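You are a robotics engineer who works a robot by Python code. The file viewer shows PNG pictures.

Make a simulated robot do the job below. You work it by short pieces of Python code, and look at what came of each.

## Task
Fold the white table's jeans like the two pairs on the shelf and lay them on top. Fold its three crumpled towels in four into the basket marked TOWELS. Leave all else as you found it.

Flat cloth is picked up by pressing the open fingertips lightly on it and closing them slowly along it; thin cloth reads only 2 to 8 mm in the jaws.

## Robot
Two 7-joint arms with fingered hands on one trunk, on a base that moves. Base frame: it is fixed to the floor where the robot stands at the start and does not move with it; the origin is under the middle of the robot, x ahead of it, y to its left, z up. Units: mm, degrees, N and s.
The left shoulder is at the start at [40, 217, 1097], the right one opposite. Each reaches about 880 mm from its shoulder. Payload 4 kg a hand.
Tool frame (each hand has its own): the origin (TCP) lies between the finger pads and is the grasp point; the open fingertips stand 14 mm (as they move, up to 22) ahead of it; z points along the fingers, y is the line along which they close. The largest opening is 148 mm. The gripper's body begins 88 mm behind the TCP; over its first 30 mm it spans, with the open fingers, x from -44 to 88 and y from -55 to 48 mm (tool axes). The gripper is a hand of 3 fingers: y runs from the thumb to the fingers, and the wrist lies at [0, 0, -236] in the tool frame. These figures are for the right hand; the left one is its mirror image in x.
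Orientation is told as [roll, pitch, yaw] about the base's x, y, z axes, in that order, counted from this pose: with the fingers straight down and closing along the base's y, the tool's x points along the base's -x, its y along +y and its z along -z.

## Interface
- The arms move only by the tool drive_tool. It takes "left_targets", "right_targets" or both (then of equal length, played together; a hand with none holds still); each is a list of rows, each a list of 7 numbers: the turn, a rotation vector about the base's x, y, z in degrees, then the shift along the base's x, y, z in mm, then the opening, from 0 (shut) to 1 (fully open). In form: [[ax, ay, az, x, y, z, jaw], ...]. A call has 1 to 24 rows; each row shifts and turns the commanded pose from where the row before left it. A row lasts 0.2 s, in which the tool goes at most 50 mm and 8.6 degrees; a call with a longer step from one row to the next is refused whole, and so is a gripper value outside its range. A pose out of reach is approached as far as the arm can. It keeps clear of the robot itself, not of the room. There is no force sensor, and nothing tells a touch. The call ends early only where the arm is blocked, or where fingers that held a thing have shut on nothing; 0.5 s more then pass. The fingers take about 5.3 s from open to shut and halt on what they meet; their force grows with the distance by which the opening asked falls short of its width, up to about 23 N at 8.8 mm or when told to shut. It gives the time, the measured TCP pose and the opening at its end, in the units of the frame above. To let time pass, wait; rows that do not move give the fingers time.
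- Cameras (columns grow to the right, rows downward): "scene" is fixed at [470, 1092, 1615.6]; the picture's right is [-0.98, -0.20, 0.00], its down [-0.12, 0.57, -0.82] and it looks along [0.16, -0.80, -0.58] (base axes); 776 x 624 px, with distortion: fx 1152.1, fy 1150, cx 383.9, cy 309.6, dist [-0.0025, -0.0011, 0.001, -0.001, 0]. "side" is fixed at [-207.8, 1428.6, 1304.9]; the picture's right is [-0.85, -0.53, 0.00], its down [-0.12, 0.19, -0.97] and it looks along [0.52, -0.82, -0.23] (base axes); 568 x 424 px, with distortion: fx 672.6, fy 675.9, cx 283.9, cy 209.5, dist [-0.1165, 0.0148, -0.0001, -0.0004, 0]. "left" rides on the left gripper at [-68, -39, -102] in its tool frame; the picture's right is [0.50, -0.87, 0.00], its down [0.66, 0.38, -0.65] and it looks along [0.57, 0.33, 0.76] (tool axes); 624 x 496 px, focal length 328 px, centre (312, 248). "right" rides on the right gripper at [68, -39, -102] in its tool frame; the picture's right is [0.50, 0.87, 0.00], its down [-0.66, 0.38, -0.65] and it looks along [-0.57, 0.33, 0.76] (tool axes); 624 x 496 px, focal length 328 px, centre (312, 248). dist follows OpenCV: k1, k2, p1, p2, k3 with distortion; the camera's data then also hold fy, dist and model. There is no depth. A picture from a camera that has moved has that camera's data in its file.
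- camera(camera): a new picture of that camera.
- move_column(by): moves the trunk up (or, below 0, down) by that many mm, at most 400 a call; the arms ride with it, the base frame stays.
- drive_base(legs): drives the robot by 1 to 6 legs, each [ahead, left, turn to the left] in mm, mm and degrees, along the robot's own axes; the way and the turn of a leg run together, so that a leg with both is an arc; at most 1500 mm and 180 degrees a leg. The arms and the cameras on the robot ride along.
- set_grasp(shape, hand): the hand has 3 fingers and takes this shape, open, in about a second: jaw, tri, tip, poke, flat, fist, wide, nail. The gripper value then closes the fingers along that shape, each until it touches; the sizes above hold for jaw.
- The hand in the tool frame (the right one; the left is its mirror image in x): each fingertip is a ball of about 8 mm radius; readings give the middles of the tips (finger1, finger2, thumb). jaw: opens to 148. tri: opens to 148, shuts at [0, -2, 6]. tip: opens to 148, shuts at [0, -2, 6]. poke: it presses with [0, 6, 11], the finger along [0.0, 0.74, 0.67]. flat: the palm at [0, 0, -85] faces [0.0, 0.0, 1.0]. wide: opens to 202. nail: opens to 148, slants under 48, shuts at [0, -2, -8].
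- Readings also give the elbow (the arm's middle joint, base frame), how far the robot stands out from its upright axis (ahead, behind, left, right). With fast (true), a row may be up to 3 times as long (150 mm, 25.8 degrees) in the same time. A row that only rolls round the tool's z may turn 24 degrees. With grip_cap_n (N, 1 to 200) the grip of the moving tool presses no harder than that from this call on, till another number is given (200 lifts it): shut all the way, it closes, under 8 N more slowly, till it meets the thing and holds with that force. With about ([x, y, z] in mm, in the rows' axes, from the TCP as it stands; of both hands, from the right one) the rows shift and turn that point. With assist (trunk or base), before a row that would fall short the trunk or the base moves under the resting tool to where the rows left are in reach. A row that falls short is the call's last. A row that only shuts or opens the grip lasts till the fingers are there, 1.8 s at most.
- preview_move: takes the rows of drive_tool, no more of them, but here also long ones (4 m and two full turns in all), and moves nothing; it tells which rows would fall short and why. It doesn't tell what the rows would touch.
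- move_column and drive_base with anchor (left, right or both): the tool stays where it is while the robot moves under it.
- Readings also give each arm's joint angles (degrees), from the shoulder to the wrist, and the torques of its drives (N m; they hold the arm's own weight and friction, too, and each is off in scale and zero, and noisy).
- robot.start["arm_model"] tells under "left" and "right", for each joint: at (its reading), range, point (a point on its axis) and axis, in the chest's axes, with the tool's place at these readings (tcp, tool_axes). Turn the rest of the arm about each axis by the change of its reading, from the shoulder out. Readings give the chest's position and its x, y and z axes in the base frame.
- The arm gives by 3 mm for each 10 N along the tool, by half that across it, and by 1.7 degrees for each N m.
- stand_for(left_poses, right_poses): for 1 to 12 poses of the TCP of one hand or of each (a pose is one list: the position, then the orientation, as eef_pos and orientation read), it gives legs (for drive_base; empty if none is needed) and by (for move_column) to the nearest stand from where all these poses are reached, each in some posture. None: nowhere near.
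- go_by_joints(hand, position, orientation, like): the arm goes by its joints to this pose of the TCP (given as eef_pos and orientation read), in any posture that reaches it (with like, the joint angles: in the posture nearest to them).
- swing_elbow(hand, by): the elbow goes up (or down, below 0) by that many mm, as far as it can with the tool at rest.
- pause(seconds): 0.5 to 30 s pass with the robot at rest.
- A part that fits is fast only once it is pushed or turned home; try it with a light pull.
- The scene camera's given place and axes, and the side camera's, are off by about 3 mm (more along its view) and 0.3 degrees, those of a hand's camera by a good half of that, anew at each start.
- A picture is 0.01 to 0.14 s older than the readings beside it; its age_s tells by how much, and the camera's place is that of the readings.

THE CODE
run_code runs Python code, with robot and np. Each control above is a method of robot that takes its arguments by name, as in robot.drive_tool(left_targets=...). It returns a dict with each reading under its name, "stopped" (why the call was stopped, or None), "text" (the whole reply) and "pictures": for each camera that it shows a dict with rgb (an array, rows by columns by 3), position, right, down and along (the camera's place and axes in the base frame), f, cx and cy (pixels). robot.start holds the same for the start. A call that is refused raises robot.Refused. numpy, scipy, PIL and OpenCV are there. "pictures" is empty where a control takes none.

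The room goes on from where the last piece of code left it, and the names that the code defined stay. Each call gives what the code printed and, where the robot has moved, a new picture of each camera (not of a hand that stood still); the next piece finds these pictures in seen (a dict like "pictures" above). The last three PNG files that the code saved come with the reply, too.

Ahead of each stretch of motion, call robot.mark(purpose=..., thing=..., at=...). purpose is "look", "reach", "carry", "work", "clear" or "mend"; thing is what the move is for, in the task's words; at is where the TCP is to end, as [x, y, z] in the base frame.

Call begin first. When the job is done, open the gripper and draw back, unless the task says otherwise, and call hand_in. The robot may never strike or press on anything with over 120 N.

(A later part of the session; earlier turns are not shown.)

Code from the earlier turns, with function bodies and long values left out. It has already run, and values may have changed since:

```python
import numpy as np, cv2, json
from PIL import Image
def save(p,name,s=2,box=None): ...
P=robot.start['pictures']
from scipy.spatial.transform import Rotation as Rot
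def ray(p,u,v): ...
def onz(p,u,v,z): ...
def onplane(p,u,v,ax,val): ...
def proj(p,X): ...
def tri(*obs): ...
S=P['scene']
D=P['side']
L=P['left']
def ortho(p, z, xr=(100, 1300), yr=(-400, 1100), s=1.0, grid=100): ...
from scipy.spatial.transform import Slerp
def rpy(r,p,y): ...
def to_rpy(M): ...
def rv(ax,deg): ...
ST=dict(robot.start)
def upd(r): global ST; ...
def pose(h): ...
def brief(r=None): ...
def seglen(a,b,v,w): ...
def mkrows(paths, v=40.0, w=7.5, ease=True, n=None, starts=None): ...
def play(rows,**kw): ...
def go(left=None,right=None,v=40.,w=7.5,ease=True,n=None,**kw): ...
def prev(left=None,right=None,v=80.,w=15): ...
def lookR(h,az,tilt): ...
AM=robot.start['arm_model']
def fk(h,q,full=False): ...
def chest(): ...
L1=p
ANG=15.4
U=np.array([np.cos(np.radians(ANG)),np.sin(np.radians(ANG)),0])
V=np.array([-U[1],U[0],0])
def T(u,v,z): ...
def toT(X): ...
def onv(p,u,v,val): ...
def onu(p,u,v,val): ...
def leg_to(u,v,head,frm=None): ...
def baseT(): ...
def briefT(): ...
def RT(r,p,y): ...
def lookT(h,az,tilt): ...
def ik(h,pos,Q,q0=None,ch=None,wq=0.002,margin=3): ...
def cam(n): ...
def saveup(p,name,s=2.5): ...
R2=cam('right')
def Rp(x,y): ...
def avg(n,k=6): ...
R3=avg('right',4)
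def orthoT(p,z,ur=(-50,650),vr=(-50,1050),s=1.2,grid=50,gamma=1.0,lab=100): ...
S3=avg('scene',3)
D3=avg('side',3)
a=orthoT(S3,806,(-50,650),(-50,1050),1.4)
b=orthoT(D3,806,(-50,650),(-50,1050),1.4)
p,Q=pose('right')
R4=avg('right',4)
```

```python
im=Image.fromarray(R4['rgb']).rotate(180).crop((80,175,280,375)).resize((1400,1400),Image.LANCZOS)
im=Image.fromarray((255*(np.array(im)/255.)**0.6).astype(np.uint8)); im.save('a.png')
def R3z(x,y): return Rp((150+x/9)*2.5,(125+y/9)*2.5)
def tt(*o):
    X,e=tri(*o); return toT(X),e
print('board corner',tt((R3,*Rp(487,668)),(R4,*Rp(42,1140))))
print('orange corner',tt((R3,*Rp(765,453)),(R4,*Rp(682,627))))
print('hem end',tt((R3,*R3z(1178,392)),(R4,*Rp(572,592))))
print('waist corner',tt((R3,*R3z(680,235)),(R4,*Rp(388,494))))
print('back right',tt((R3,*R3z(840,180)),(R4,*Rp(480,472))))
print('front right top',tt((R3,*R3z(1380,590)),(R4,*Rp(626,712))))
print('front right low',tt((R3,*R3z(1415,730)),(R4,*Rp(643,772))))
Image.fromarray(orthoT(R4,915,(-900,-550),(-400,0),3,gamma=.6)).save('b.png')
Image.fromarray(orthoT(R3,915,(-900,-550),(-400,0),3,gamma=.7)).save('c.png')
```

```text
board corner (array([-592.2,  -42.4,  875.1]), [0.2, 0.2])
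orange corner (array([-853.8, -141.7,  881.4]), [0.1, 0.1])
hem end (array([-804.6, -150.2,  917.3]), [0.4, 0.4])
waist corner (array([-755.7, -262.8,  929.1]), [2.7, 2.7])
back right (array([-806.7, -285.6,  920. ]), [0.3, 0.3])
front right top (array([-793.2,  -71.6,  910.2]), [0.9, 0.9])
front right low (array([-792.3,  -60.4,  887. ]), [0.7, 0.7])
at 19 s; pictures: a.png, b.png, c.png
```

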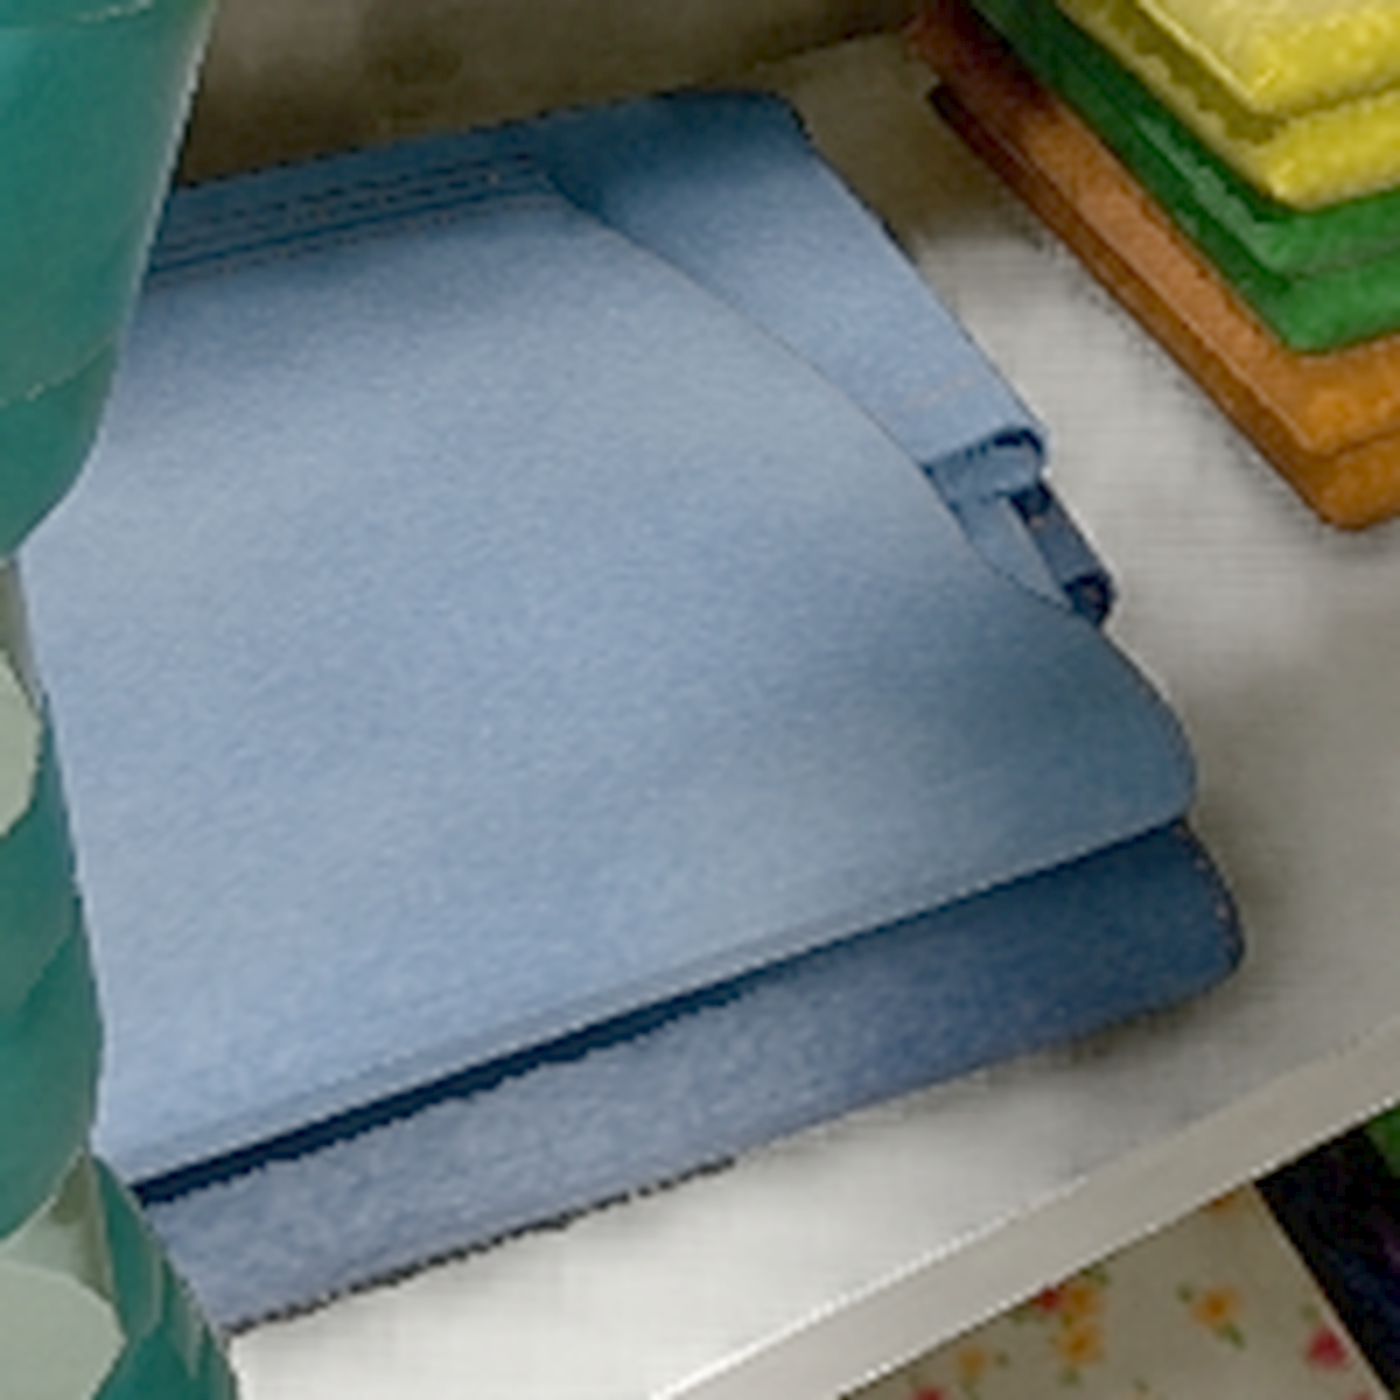

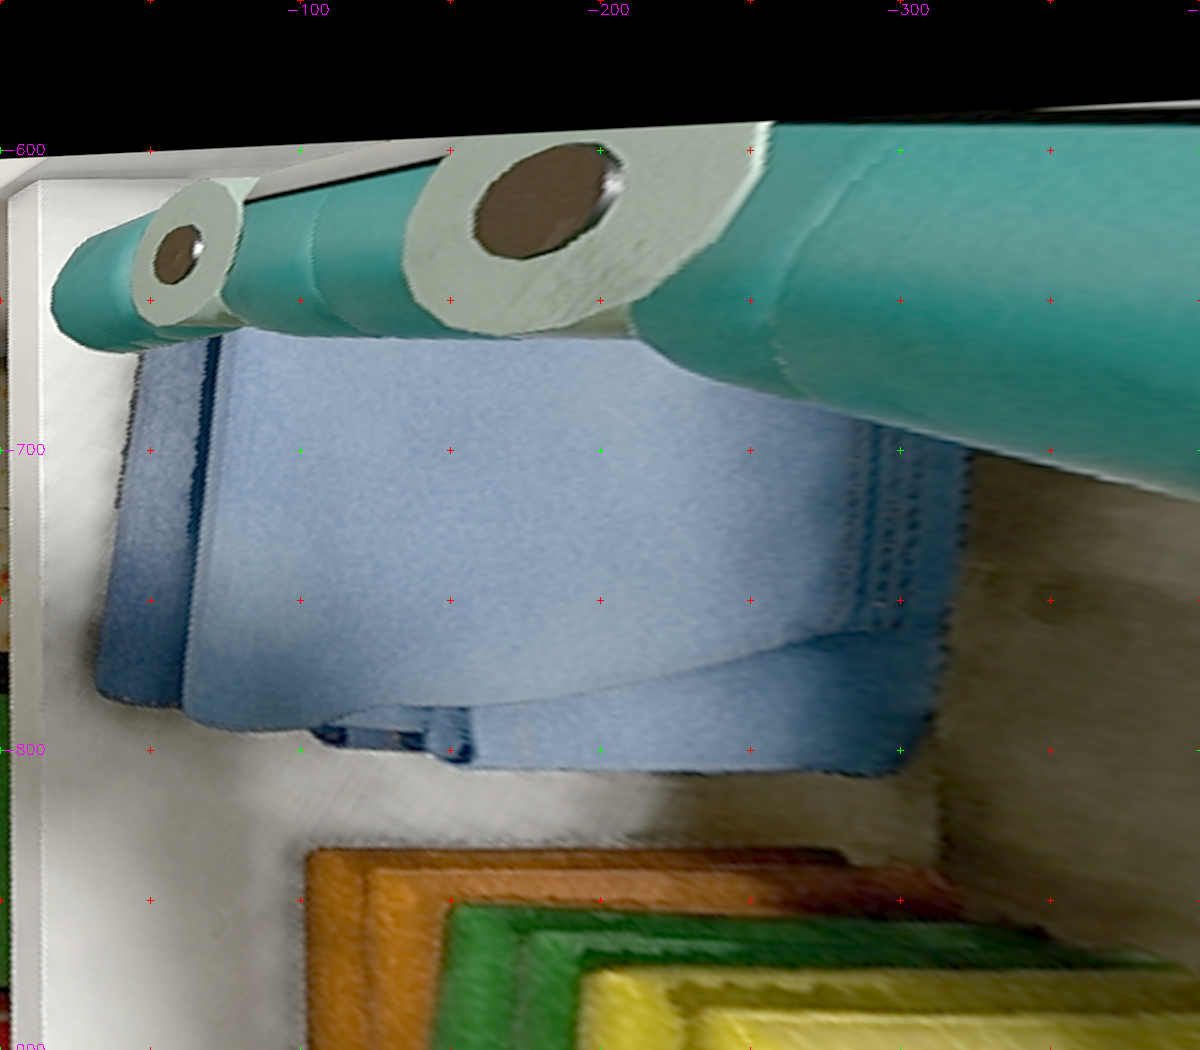

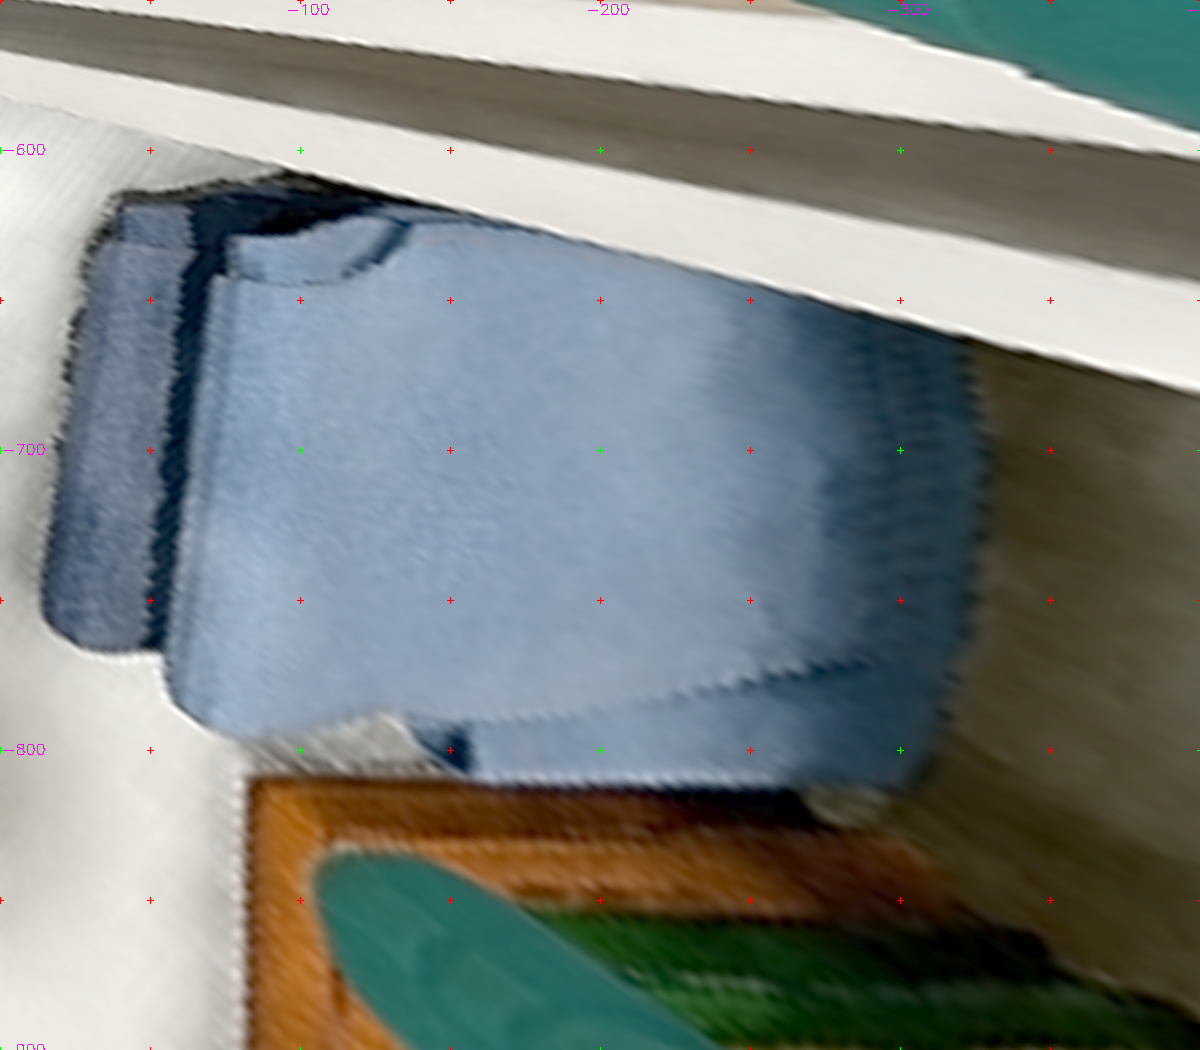

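```python
print('corner NL',tt((L,128,302),(L1,278,89),(D,262,416)),tt((L,128,302),(L1,278,89)))
print('corner NR',tt((R2,*Rp(590,980)),(D,371.5,239),(S,532,241.5)),tt((R2,*Rp(590,980)),(S,532,241.5)))
c=T(-342,604,0)
for (u,v) in [(381,260),(380,320),(378,400)]:
    o,d=ray(D,u,v); t=((c-o)[:2]@d[:2])/(d[:2]@d[:2]); X=o+d*t; e=toT(X)-toT(c); print(e,np.hypot(*e[:2]),np.degrees(np.arctan2(e[1],e[0])))
def chestat(u,v,hd,z): return (T(u,v,z),rv([0,0,1],ANG+hd))
def RG(yaw,tu=0,tv=0):
    # fingers down, yaw in table frame, then fingers leaned toward +u by tu, toward +v by tv
    M=RT(0,0,yaw); a=np.hypot(tu,tv)
    if a<1e-6: return M
    d=(tu*U+tv*V)/a
    return rv(np.cross([0,0,-1],d),a)@M
print(RG(90,30)[:,2]@U, RG(90)[:,1]@U)
qR=[96,23,-74,119,-122,130,52];qL=[119,55,-95,110,-113,128,12]
for b in [(-270,520,0,1096),(-270,520,8,1096),(-280,480,8,1050),(-280,560,12,1050)]:
    ch=chestat(*b); print(b)
    for h,q,wps in(('right',qR,[(385,85,820,0),(203,85,980,10),(26,85,835,35)]),('left',qL,[(352,600,820,0),(203,600,950,10),(55,600,835,25)])):
        for u,v,z,t in wps:
            q,e,el=ik(h,T(u,v,z),RG(90,t),q,ch); print(' ',h,q,round(e,1),el)
```

```text
corner NL (array([ -0.7, 983. , 798.8]), [1.3, 2.4, 1.6]) (array([  -4.3, 1006.5,  780.9]), [0.4, 0.4])
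corner NR (array([  2.7,   6.8, 800.1]), [1.4, 2.0, 3.1]) (array([  3.8,  11.8, 806.6]), [1.2, 1.2])
[227.1  32.2 938.2] 229.3679573342739 8.075570302841763
[224.8  31.4 822. ] 226.94605848395796 7.957495437630022
[222.1  30.5 656.8] 224.21812792938945 7.824556813424582
0.5 -1.0
(-270, 520, 0, 1096)
  right [  85.1   24.   -80.4   10.9 -131.3  104.1  -45.9] 1.9 [ 110.4  181.1 1073.6]
  right [ 105.2   29.7 -119.5    5.  -116.8  140.9  -79.9] 27.9 [  87.7  144.  1170. ]
  right [  65.    62.2  -88.7    5.   -78.3  124.  -115.4] 60.1 [ -55.3   -6.5 1014.6]
  left [  87.9    9.8  -95.3   53.1 -119.6  101.6   11.8] 0.0 [ 130.1  767.9 1082.3]
  left [  99.5   26.5  -86.9  109.2 -126.6  113.6   45.3] 0.0 [ 100.4  871.4 1156.7]
  left [  86.    17.5  -98.4  141.  -161.   126.5   78.7] 7.3 [ 121.5  817.3 1069.5]
(-270, 520, 8, 1096)
  right [  84.6   43.7  -86.7   34.7 -125.   104.9  -34.2] 0.0 [ 108.3  120.3 1072.5]
  right [  98.6   81.2  -78.1  104.9 -133.3  126.2  -13.1] 0.0 [ -72.7  -32.  1115.6]
  right [ 114.   134.1 -114.3  141.  -134.7   76.8   -4.2] 4.8 [-372.1    1.8  988.9]
  left [  87.6   -6.2  -96.8   33.6 -117.4  101.9    0. ] 0.0 [ 100.7  719.9 1079.9]
  left [  98.7   16.9  -86.   101.9 -127.   112.9   40.1] 0.0 [  74.4  864.  1154.9]
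  left [  87.6   13.1 -100.1  141.  -161.   121.2   78.6] 3.1 [  86.1  841.9 1078.1]
(-280, 480, 8, 1050)
  right [  90.2   41.8  -89.7   38.6 -126.1  110.4  -30.9] 0.0 [ 105.7   91.4 1052.8]
  right [ 109.3   74.5  -83.2  103.8 -134.4  133.9  -11.8] 0.0 [ -50.1  -54.9 1095.9]
  right [ 102.2  123.8 -100.6  141.  -123.8   74.5    4.4] 11.0 [-341.7  -71.5 1006.4]
  left [  92.1   -2.9  -97.3   32.6 -116.3  106.5   -6.6] 0.0 [  91.4  700.8 1061.9]
  left [ 103.6   21.5  -85.    99.4 -123.5  115.7   31.9] 0.0 [  46.8  850.7 1137.8]
  left [  83.4   21.9  -82.6  141.  -161.   134.8   56.5] 5.3 [  54.8  854.2 1016.4]
(-280, 560, 12, 1050)
  right [  90.1   45.1  -88.4   19.3 -127.5  110.6  -49.6] 0.0 [ 122.3  180.4 1052.8]
  right [ 108.2   85.1  -79.    96.  -144.6  141.8  -32.8] 0.0 [ -70.4   12.6 1075. ]
  right [ 129.7  141.   -99.6  140.6 -139.3  108.8  -25. ] 0.0 [-343.    65.6  876.3]
  left [  90.2  -20.   -90.1   17.1 -123.9  107.    -8.9] 3.3 [  67.4  697.6 1053.7]
  left [ 100.2    4.8  -79.6   89.4 -131.3  121.9   30.9] 0.0 [  61.2  853.8 1122.8]
  left [  87.7    4.9  -88.9  136.9 -160.7  131.2   69. ] 0.0 [  67.8  855.7 1038.9]
at 19 s; pictures: none, as the robot has not moved
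```

```python
ZT=799.
def fkfast(h,q):
    m=AM[h]; Rc=np.eye(3); t=np.zeros(3); pts=np.zeros((7,3));axs=np.zeros((7,3))
    for i in range(7):
        p=PT[h][i]; a=AX[h][i]; pts[i]=Rc@p+t; axs[i]=Rc@a
        th=np.radians(q[i]-m['at'][i]); K=KK[h][i]
        Ri=np.eye(3)+np.sin(th)*K+(1-np.cos(th))*K@K
        t=Rc@(p-Ri@p)+t; Rc=Rc@Ri
    return Rc@TC[h]+t,Rc@TA[h],pts,axs
PT={h:np.array(AM[h]['point']) for h in AM}; AX={h:np.array(AM[h]['axis'])/np.linalg.norm(AM[h]['axis'],axis=1)[:,None] for h in AM}
KK={h:[np.array([[0,-a[2],a[1]],[a[2],0,-a[0]],[-a[1],a[0],0]]) for a in AX[h]] for h in AM}
TC={h:np.array(AM[h]['tcp']) for h in AM}; TA={h:Rot.from_matrix(np.array(AM[h]['tool_axes']).T).as_matrix() for h in AM}
def dik(h,q,pos,Q,ch,it=12):
    c,C=ch; pt=C.T@(pos-c); Qt=C.T@Q; q=np.array(q,float); rg=np.array(AM[h]['range']); lo=rg[:,0]+1; hi=rg[:,1]-1; lo[3]=12
    for _ in range(it):
        p,M,pts,axs=fkfast(h,q)
        e=np.concatenate([(pt-p)/300,Rot.from_matrix(Qt@M.T).as_rotvec()])
        if np.linalg.norm(e)<5e-4: break
        J=np.concatenate([np.cross(axs,p-pts).T/300,axs.T]); free=np.ones(7,bool)
        for k in range(3):
            Jf=J*free; dq=np.degrees(Jf.T@np.linalg.solve(Jf@Jf.T+1e-3*np.eye(6),e))
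            bad=((q+dq<lo)&(q<=lo+1e-6))|((q+dq>hi)&(q>=hi-1e-6))
            if not (bad&free).any(): break
            free&=~bad
        dq*=min(1,10/max(1e-9,abs(dq).max())); q=np.clip(q+dq,lo,hi)
    p,M,pts,axs=fkfast(h,q)
    err=np.linalg.norm(pt-p)+5*np.degrees(Rot.from_matrix(Qt@M.T).magnitude())
    return q,err,toT(c+pts@C.T)
BOX={'up1':((-560,550),(-420,-45),(1229,1500)),'mid1':((-560,550),(-420,-45),(848,867)),'tray':((-530,-135),(-380,-43),(866,932)),
'pink':((-100,110),(-330,-110),(866,1035)),'green':((250,460),(-330,-110),(866,1035)),'panel':((-593,-535),(-420,-38),(0,2000)),'panel0':((530,555),(-420,-38),(0,2000)),
'up2':((-1660,-593),(-420,-40),(1229,1500)),'mid2':((-1660,-593),(-420,-40),(856,876)),'table':((0,580),(0,983),(770,799)),'wall':((600,700),(-400,1500),(0,2500)),
'stack2':((-1100,-850),(-350,-135),(875,990)),'back':((-1660,550),(-460,-385),(0,2000)),'cab':((-1900,-1260),(260,1270),(0,950)),'stub':((-1900,-810),(1460,1580),(0,2500))}
def clear(pts,rad):
    best=(1e9,'')
    for n,b in BOX.items():
        b=np.array(b); d=np.linalg.norm(np.maximum(0,np.maximum(b[:,0]-pts,pts-b[:,1])),axis=1)-rad
        if d.min()<best[0]: best=(round(float(d.min())),n)
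    return best
def armpts(pts,pos,Q):
    L_=[];r_=[]
    for a,b,r0,r1 in((pts[1],pts[3],65,70),(pts[3],pts[5],60,60),(pts[5],toT(pos-Q[:,2]*120),60,45)):
        for s in np.linspace(0,1,6): L_.append(a+(b-a)*s); r_.append(r0+(r1-r0)*s)
    return np.array(L_),np.array(r_)
def sim(h,wps,q0=None,ch=None,start=None,show=True):
    ch=ch if ch is not None else chest(); q=np.array(ST[h+'_joint angles'] if q0 is None else q0,float)
    if start is None:
        p,M,_,_=fkfast(h,q); start=(ch[0]+ch[1]@p,ch[1]@M)
    a=start; worst=0; wc=(1e9,'')
    for b in wps:
        n=int(np.ceil(seglen(a,b,30,7))); sl=Slerp([0,1],Rot.from_matrix([a[1],b[1]])); me=0;cl=(1e9,'')
        for s in np.linspace(0,1,n+1)[1:]:
            pos=a[0]+(b[0]-a[0])*s; Q=sl(s).as_matrix()
            q,e,pts=dik(h,q,pos,Q,ch); me=max(me,e); cl=min(cl,clear(*armpts(pts,pos,Q)))
        if show: print('  ',h,toT(b[0]).round(0),'q',q.round(0),'err',round(me,1),'elb',pts[3].round(0),cl)
        worst=max(worst,me); wc=min(wc,cl); a=b
    return q,worst,wc
def W(u,v,z,yaw,tu=0,tv=0,j=None): return (T(u,v,z),RG(yaw,tu,tv),j)
# check against the sweep already made
sim('right',[(T(50,400,1010),RT(0,0,72)),(T(30,260,1040),RT(0,0,140)),(T(0,140,1070),lookT('right',-128,12))],[96.2,23.1,-74,119.4,-122.7,129.7,142.1],chestat(-339,604,0,1096))
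print('true 157.0, 67.7, -135.7, 105.9, -129.7, 148.7, -142.7')
for b,back in [((-265,520,6,1056),130),((-265,500,4,1056),130),((-265,540,8,1056),130)]:
    print(b)
    for h,q,g,r_ in(('right',[96,33,-80,80,-122,112,-10],(385,100),180),('left',[92,10,-90,70,-120,108,20],(352,590),150)):
        q,_,_=sim(h,[W(g[0],g[1],820,90),W(g[0]-30,g[1],890,90),W(203+back/2,g[1],800+r_*.92,90,5)],q,chestat(*b))
        b2=(b[0]-back,)+b[1:]
        sim(h,[W(203-r_*.8,g[1],890,90,25),W(203-r_,g[1],835,90,35)],q,chestat(*b2))
```

```text
right [  50.  400. 1010.] q [ 110.   46.  -86.  119. -111.  123.   51.] err 0.0 elb [ -46.  143. 1192.] (122, 'up1')
   right [  30.  260. 1040.] q [ 128.   65. -103.  116. -112.  129.  -45.] err 0.0 elb [-158.   67. 1202.] (45, 'up1')
   right [  -0.  140. 1070.] q [ 156.   66. -136.  105. -126.  144. -139.] err 0.0 elb [-216.   61. 1240.] (35, 'up1')
true 157.0, 67.7, -135.7, 105.9, -129.7, 148.7, -142.7
(-265, 520, 6, 1056)
   right [385. 100. 820.] q [  90.   42.  -90.   39. -125.  109.  -32.] err 0.1 elb [ 106.  117. 1057.] (96, 'table')
   right [355. 100. 890.] q [  99.   49.  -93.   53. -127.  118.  -30.] err 0.0 elb [  78.   80. 1095.] (113, 'up1')
   right [268. 100. 966.] q [ 110.   65.  -93.   84. -131.  128.  -20.] err 0.0 elb [  -4.    9. 1118.] (53, 'up1')
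   right [ 59. 100. 890.] q [  94.   90.  -85.  124. -129.   94.   12.] err 0.1 elb [-271.  -53. 1061.] (59, 'tray')
   right [ 23. 100. 835.] q [  88.  101.  -95.  136. -140.   70.   30.] err 0.1 elb [-340.  -59. 1055.] (53, 'tray')
   left [352. 590. 820.] q [  91.   -2.  -94.   42. -120.  107.    4.] err 0.1 elb [ 114.  737. 1063.] (96, 'table')
   left [322. 590. 890.] q [  98.    4.  -93.   56. -119.  113.    9.] err 0.0 elb [ 109.  770. 1109.] (119, 'table')
   left [268. 590. 938.] q [ 103.   12.  -89.   80. -120.  114.   25.] err 0.0 elb [  95.  822. 1139.] (182, 'table')
   left [ 83. 590. 890.] q [  98.   20.  -90.  116. -142.  108.   57.] err 0.0 elb [ -43.  868. 1106.] (155, 'table')
   left [ 53. 590. 835.] q [  94.   18. -101.  130. -163.  111.   72.] err 0.0 elb [ -38.  862. 1076.] (90, 'table')
(-265, 500, 4, 1056)
   right [385. 100. 820.] q [  90.   38.  -90.   39. -125.  109.  -30.] err 0.1 elb [ 106.  107. 1056.] (96, 'table')
   right [355. 100. 890.] q [  98.   45.  -93.   53. -127.  118.  -27.] err 0.0 elb [  79.   69. 1096.] (106, 'up1')
   right [268. 100. 966.] q [ 108.   61.  -91.   85. -129.  126.  -16.] err 0.0 elb [   0.   -4. 1121.] (45, 'up1')
   right [ 59. 100. 890.] q [  91.   85.  -82.  125. -131.   96.   16.] err 0.1 elb [-258.  -71. 1062.] (50, 'pink')
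   right [ 23. 100. 835.] q [  82.   95.  -90.  138. -144.   73.   35.] err 0.1 elb [-323.  -81. 1057.] (55, 'tray')
   left [352. 590. 820.] q [  91.    5.  -94.   50. -120.  106.    6.] err 0.0 elb [ 121.  746. 1064.] (96, 'table')
   left [322. 590. 890.] q [  98.   10.  -93.   62. -119.  113.   11.] err 0.0 elb [ 113.  775. 1110.] (119, 'table')
   left [268. 590. 938.] q [ 103.   18.  -89.   84. -121.  115.   25.] err 0.0 elb [  97.  823. 1138.] (182, 'table')
   left [ 83. 590. 890.] q [  98.   25.  -90.  120. -142.  109.   56.] err 0.0 elb [ -44.  868. 1104.] (155, 'table')
   left [ 53. 590. 835.] q [  94.   24. -102.  133. -163.  110.   73.] err 0.2 elb [ -38.  862. 1078.] (90, 'table')
(-265, 540, 8, 1056)
   right [385. 100. 820.] q [  90.   46.  -91.   38. -125.  109.  -35.] err 0.1 elb [ 107.  129. 1057.] (96, 'table')
   right [355. 100. 890.] q [  99.   53.  -94.   53. -128.  119.  -32.] err 0.0 elb [  77.   92. 1094.] (118, 'up1')
   right [268. 100. 966.] q [ 112.   69.  -94.   84. -132.  129.  -24.] err 0.0 elb [  -7.   23. 1114.] (64, 'up1')
   right [ 59. 100. 890.] q [  98.   95.  -88.  122. -128.   94.    7.] err 0.1 elb [-281.  -34. 1057.] (55, 'tray')
   right [ 23. 100. 835.] q [  95.  107. -101.  134. -137.   70.   23.] err 0.0 elb [-356.  -36. 1043.] (42, 'tray')
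   left [352. 590. 820.] q [  91.   -9.  -95.   33. -119.  107.   -0.] err 0.1 elb [ 105.  720. 1062.] (96, 'table')
   left [322. 590. 890.] q [  98.   -3.  -93.   50. -118.  113.    7.] err 0.1 elb [ 103.  763. 1109.] (119, 'table')
   left [268. 590. 938.] q [ 103.    7.  -89.   76. -120.  114.   24.] err 0.0 elb [  92.  820. 1140.] (182, 'table')
   left [ 83. 590. 890.] q [  98.   14.  -90.  113. -142.  108.   57.] err 0.0 elb [ -44.  868. 1108.] (155, 'table')
   left [ 53. 590. 835.] q [  94.   13. -100.  127. -162.  110.   73.] err 0.0 elb [ -39.  862. 1078.] (90, 'table')
at 19 s; pictures: none, as the robot has not moved
```

```python
def rel(a,l,z,yaw,tu=0):
    x,y,h=ST['robot x, y, heading']; M=rv([0,0,1],h)
    return (np.array([x,y,0])+M@np.array([a,l,z]),M@rv([0,0,1],-ANG)@RG(yaw,tu))
wr=[rel(440,-330,1030,150)+(0.36,),rel(500,-210,990,84)+(0.36,)]
wl=[rel(440,330,1050,35,5)+(0.36,),rel(490,130,990,84)+(0.36,)]
a=sim('right',wr);b=sim('left',wl); prev(left=wl,right=wr)
if a[1]<3 and b[1]<3 and a[2][0]>20:
    robot.mark(purpose='reach',thing='far leg and hip of the jeans',at=list(T(385,100,820)))
    go(left=wl,right=wr,w=8.3); briefT()
    print(ST['left_fingertips'],ST['right_fingertips'])
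    r=upd(robot.drive_base(legs=[leg_to(-275,530,ANG+6)])); briefT()
    print(ST['left_fingertips'],ST['right_fingertips'],ST['stands out'])
```

```text
right [-626.  169. 1030.] q [ 119.   57.  -98.  104. -116.  128.  -58.] err 0.0 elb [-879.   69. 1199.] (35, 'up2')
   right [-529.  261.  990.] q [ 103.   39.  -85.   97. -124.  127.   20.] err 0.0 elb [-758.  114. 1164.] (46, 'up2')
   left [-400.  789. 1050.] q [ 118.   59.  -92.  106. -121.  130.  -53.] err 0.0 elb [-536. 1034. 1195.] (404, 'cab')
   left [-421.  584.  990.] q [  99.   30.  -80.   97. -127.  130.   16.] err 0.0 elb [-455.  853. 1156.] (404, 'cab')
every row is in reach
left fingertips at the last pose, as now bent (base frame): [[-48.0, 298.0, 984.0], [-75.0, 159.0, 984.0], [59.0, 206.0, 984.0]]
right fingertips at the last pose, as now bent (base frame): [[-94.0, -183.0, 984.0], [-68.0, -43.0, 985.0], [40.0, -136.0, 984.0]]
left T [-420.5  586.2  989.3] rpyT [ 0.1 -0.1 64. ] open 54.4 elbowT [-454.5  857.5 1160. ] q [100.3, 30.4, -80.6, 98.6, -125.5, 129.3, 17.6]
right T [-528.8  261.3  989.2] rpyT [-0.  -0.3 64. ] open 52.8 elbowT [-760.6  112.  1162. ] q [102.0, 40.1, -83.6, 98.2, -124.4, 127.9, 20.1]
baseT [-926.3  630.3  -20.2] chest z 1095.7 t 23.8 stopped None
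[[-30.1, 17.2, 6.5], [31.0, 17.2, 5.4], [0.8, -33.6, 5.0]] [[29.0, 17.4, 5.6], [-29.4, 16.5, 6.0], [0.1, -34.0, 5.5]]
left T [188.6 711.6 990.2] rpyT [ 0.  -0.1 89.8] open 54.4 elbowT [  41.3  940.8 1160. ] q [100.3, 30.5, -80.6, 98.7, -125.5, 129.3, 17.7]
right T [232.7 371.4 990.9] rpyT [-0.1 -0.3 89.9] open 52.8 elbowT [  89.4  136.2 1163. ] q [102.2, 40.2, -83.6, 98.3, -124.4, 128.0, 20.1]
baseT [-281.5  527.2    5.9] chest z 1095.7 t 28.5 stopped None
[[-30.1, 17.2, 6.5], [31.0, 17.2, 5.4], [0.8, -33.6, 5.0]] [[29.0, 17.4, 5.6], [-29.4, 16.5, 6.0], [0.1, -34.0, 5.5]] [570.0, 280.0, 440.0, 500.0]
at 28 s; pictures: scene, right, left, side
```

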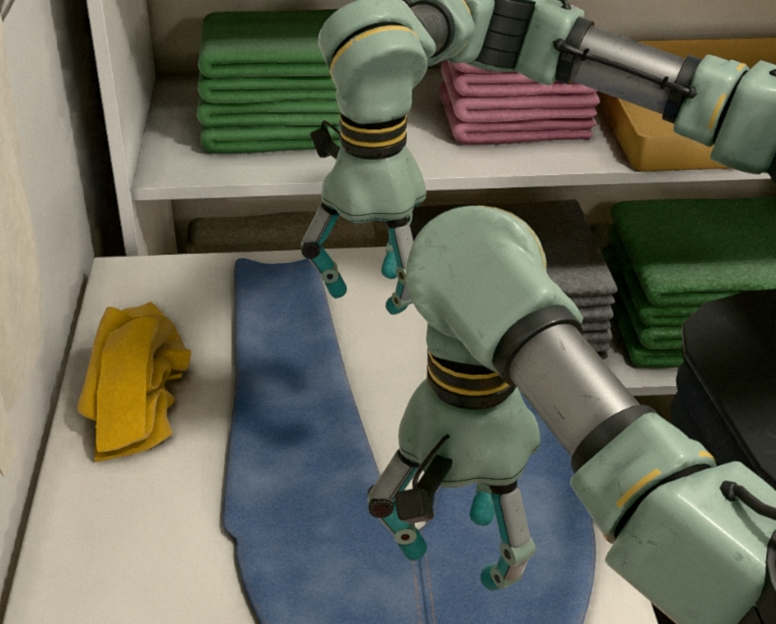

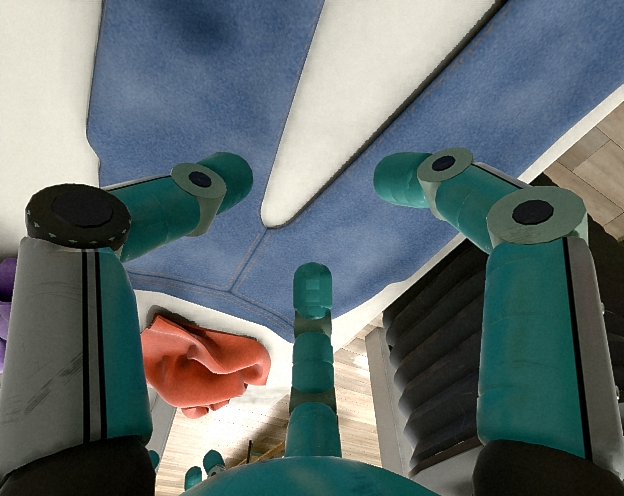

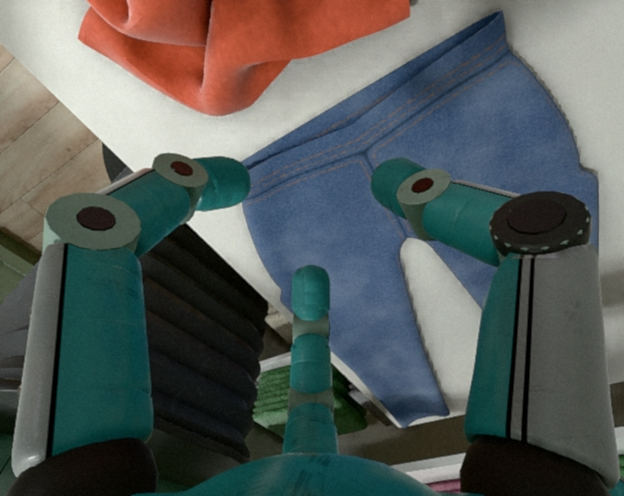

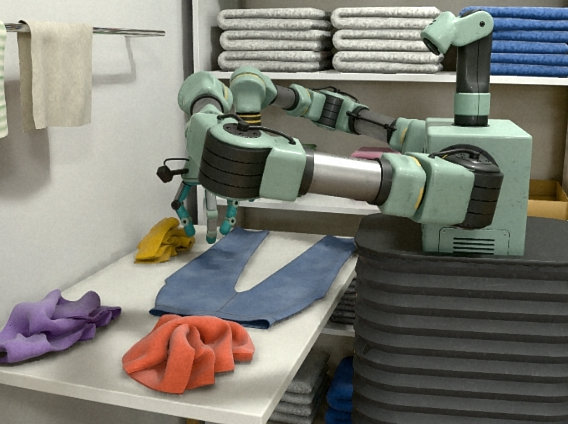

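```python
r=upd(robot.move_column(by=-40))
wr=[W(330,190,920,90),W(376,100,855,90)]; wl=[W(290,640,920,90),W(347,590,855,90)]
a=sim('right',wr);b=sim('left',wl); prev(left=wl,right=wr)
if a[1]<3 and b[1]<3 and a[2][0]>20:
    go(left=wl,right=wr); briefT()
    Rr=cam('right');Ll=cam('left')
    Image.fromarray(orthoT(Rr,806,(250,500),(0,300),4,grid=25,lab=50)).save('a.png');Image.fromarray(orthoT(Ll,806,(200,450),(450,750),4,grid=25,lab=50)).save('b.png')
```

```text
right [330. 190. 920.] q [ 103.   47.  -94.   66. -126.  121.  -17.] err 0.0 elb [  69.  100. 1114.] (112, 'up1')
   right [376. 100. 855.] q [  95.   39.  -96.   31. -123.  112.  -39.] err 0.1 elb [ 100.  142. 1079.] (121, 'up1')
   left [290. 640. 920.] q [  98.   12.  -86.   66. -127.  122.    7.] err 0.0 elb [  89.  829. 1111.] (196, 'table')
   left [347. 590. 855.] q [  93.   -5.  -87.   34. -128.  114.   -4.] err 0.1 elb [ 101.  721. 1074.] (131, 'table')
every row is in reach
left fingertips at the last pose, as now bent (base frame): [[694.0, 454.0, 848.0], [710.0, 396.0, 848.0], [751.0, 438.0, 850.0]]
right fingertips at the last pose, as now bent (base frame): [[867.0, -68.0, 848.0], [852.0, -11.0, 848.0], [909.0, -26.0, 848.0]]
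left T [347.4 590.6 855.2] rpyT [ 0.1 -0.2 89.9] open 54.4 elbowT [ 100.9  731.5 1078. ] q [93.4, -4.0, -88.7, 38.1, -126.6, 114.1, -1.5]
right T [375.6  99.9 854.1] rpyT [-0.  -0.1 89.9] open 52.8 elbowT [  91.6  129.3 1083. ] q [95.8, 41.6, -96.4, 36.2, -121.8, 111.8, -36.1]
baseT [-281.5  527.2    5.9] chest z 1055.6 t 33.0 stopped None
at 33 s; pictures: scene, right, left, side, a.png, b.png
```

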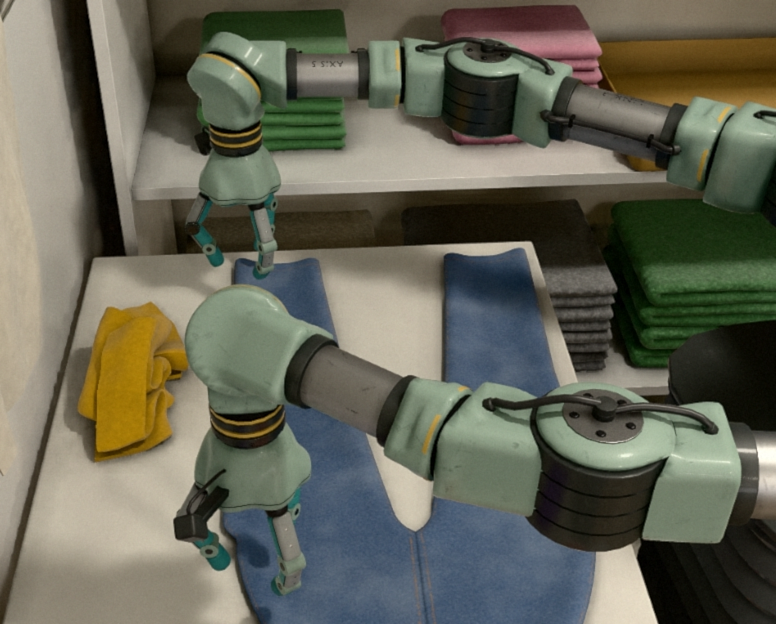

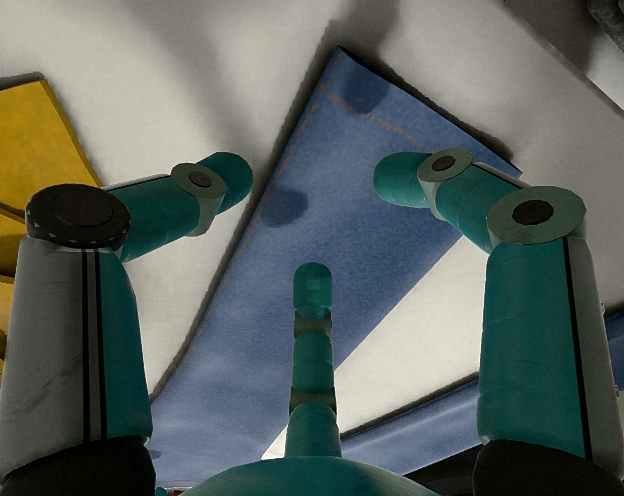

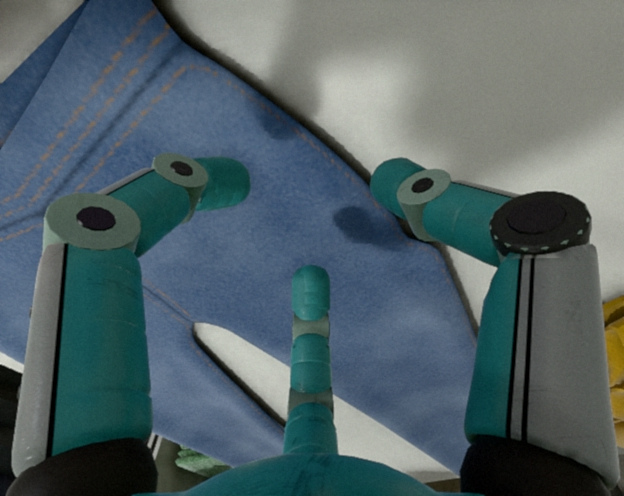

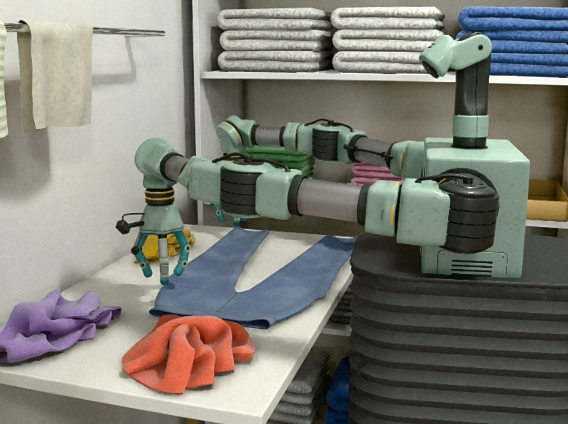

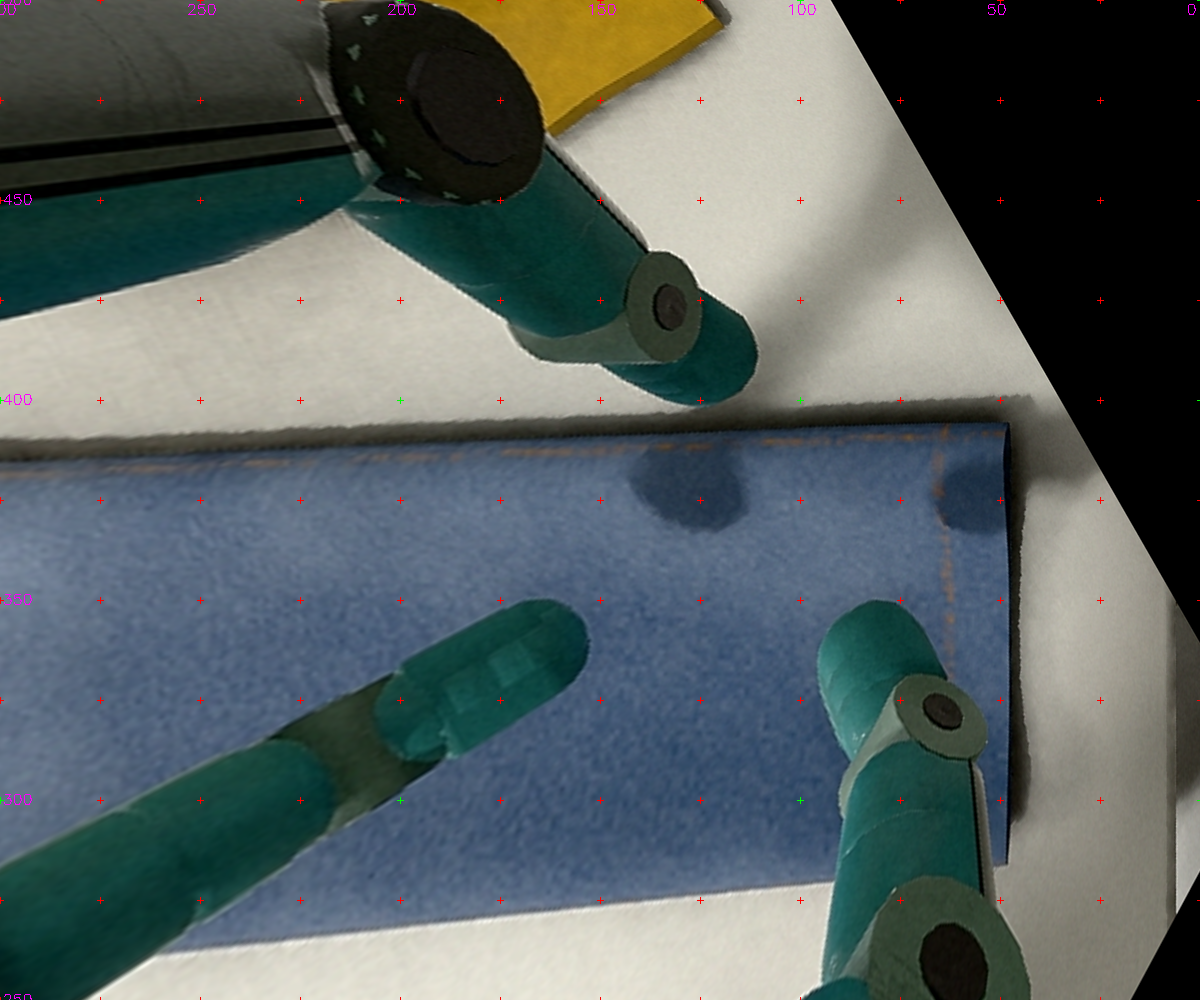

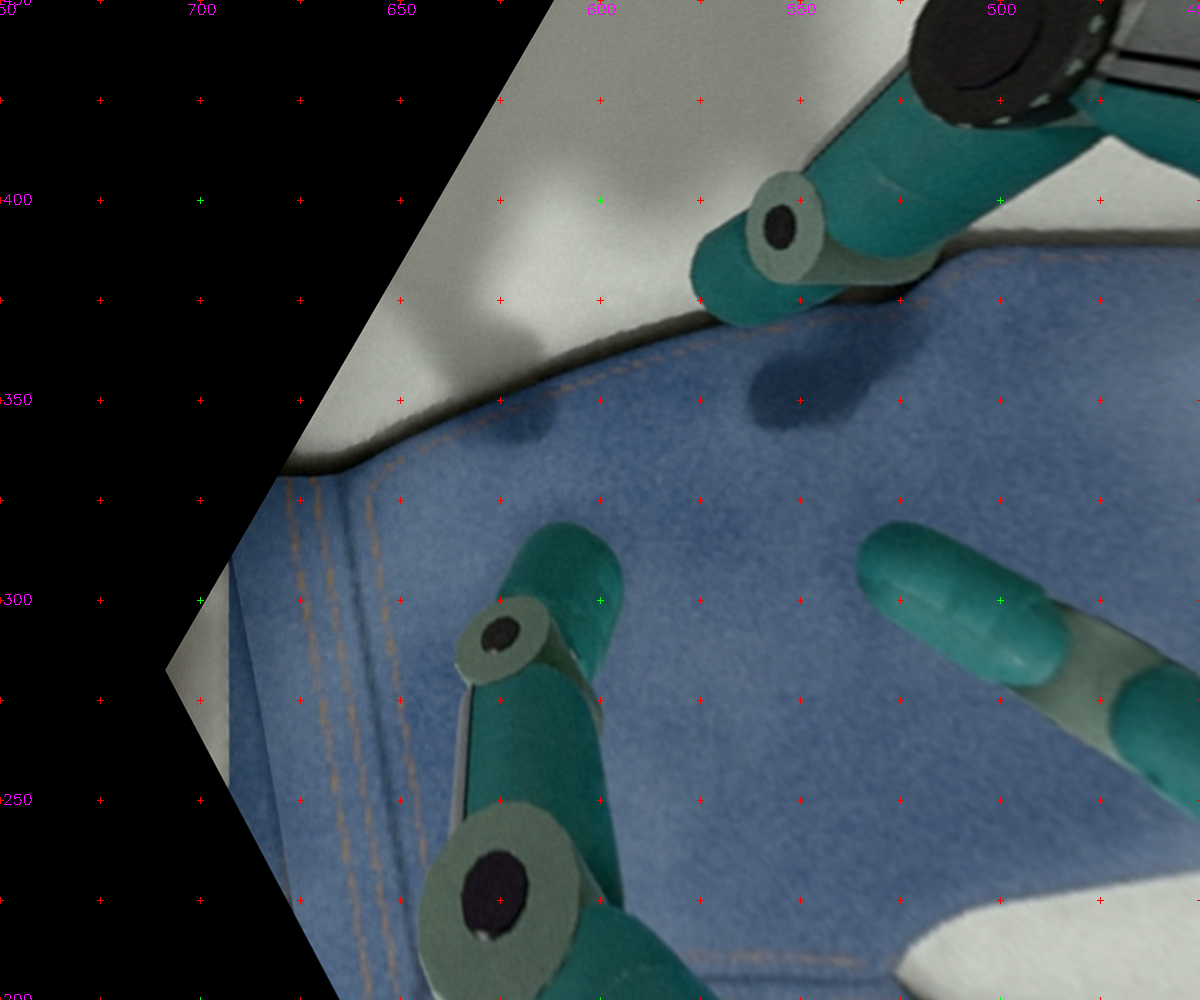

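```python
go(left=[W(346,590,816,100)],right=[W(374,100,816,90)],v=14); briefT(); print(ST['left_fingertips'],ST['right_fingertips'])
def tq(): print('tq',ST['left_joint torques'],ST['right_joint torques'])
tq()
def grip(left=None,right=None,n=1,**kw):
    rows={h:[[0,0,0,0,0,0,float(j)]]*n for h,j in(('left',left),('right',right)) if j is not None}
    return play(rows,**kw)
grip(0,0,2); briefT(); print(ST['left_fingertips'],ST['right_fingertips']); tq()
```

```text
left T [345.6 589.6 817.1] rpyT [ -0.1   0.2 100. ] open 54.7 elbowT [ 101.2  736.6 1053. ] q [89.2, -3.2, -87.4, 40.2, -128.4, 110.4, 11.7]
right T [373.3 100.9 817.6] rpyT [-0.1 -0.1 89.9] open 53.1 elbowT [  89.3  124.8 1062. ] q [91.5, 42.6, -94.5, 38.4, -120.8, 107.2, -32.5]
baseT [-281.5  527.2    5.9] chest z 1055.7 t 34.4 stopped None
[[-30.1, 17.2, 6.5], [31.0, 17.2, 5.4], [0.8, -33.6, 5.0]] [[29.9, 16.9, 5.8], [-29.4, 16.5, 6.0], [0.1, -34.0, 5.5]]
tq [17.7, -0.26, 3.29, -0.14, 0.27, 0.04, -0.03] [15.74, 0.48, 1.8, -0.74, 0.35, 0.42, -0.11]
left T [345.7 589.3 817.4] rpyT [ -0.1   0.1 100. ] open 4.8 elbowT [ 101.   735.6 1053. ] q [89.2, -3.3, -87.4, 40.0, -128.4, 110.5, 11.6]
right T [373.7 101.5 817.1] rpyT [-0.1 -0.1 89.9] open 6.4 elbowT [  90.6  125.5 1062. ] q [91.5, 42.4, -94.5, 38.2, -120.7, 107.2, -32.7]
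baseT [-281.5  527.2    5.9] chest z 1055.6 t 37.7 stopped None
[[-9.3, 8.5, 5.8], [8.6, 5.1, -1.4], [-0.1, -1.8, 5.1]] [[10.8, 9.3, 4.9], [-12.8, 7.8, 0.8], [0.9, -1.2, 5.0]]
tq [17.44, 0.83, 3.3, 0.01, 0.02, 0.05, -0.06] [16.23, 2.17, 1.91, -0.82, -0.03, 0.14, -0.03]
at 38 s; pictures: scene, right, left, side
```

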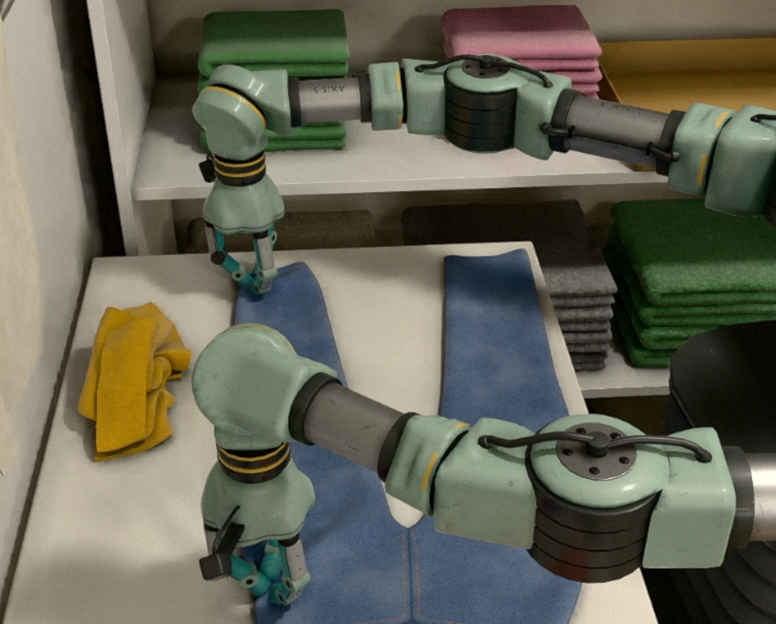

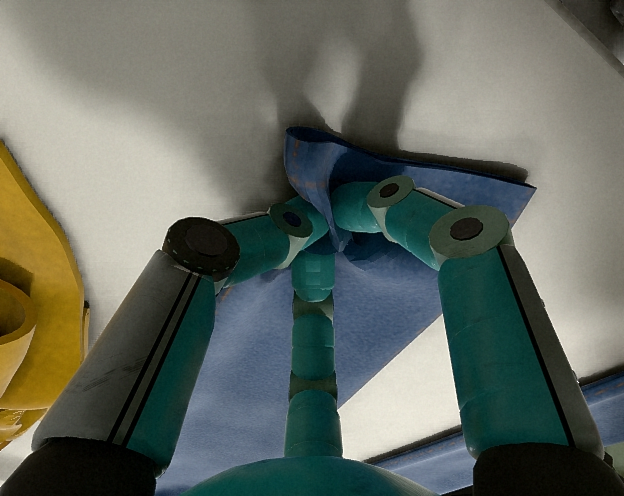

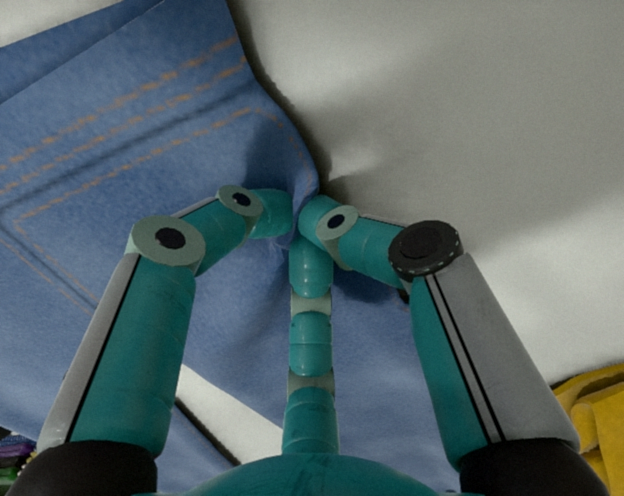

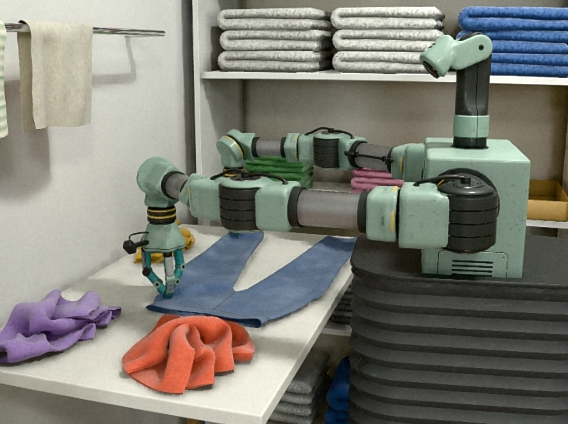

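```python
robot.mark(purpose='work',thing='jeans: fold the far leg onto the near leg',at=list(T(35,95,830)))
wl=[W(337,590,850,100,j=0),W(308,590,890,96),W(268,590,918,92,5)]
wr=[W(366,99,862,90,j=0),W(328,97,915,90),W(270,95,952,90,5)]
go(left=wl,right=wr,v=20); briefT(); print(ST['left_fingertips'],ST['right_fingertips'])
```

```text
left T [266.8 589.3 915.7] rpyT [-5.   0.5 92.2] open 4.2 elbowT [  90.9  823.4 1104. ] q [96.6, 10.5, -82.4, 78.8, -130.7, 119.9, 24.1]
right T [268.9  95.7 950.1] rpyT [-5.   0.1 90.2] open 5.8 elbowT [ -17.    21.3 1121. ] q [111.5, 64.6, -97.4, 81.3, -127.0, 122.1, -19.9]
baseT [-281.5  527.2    5.9] chest z 1056.6 t 40.3 stopped None
[[-9.4, 9.9, 6.0], [7.9, 4.6, -1.0], [-0.1, -1.8, 5.1]] [[11.3, 10.3, 5.6], [-12.8, 7.8, 0.8], [0.1, 0.1, 4.4]]
at 41 s; pictures: scene, right, left, side
```

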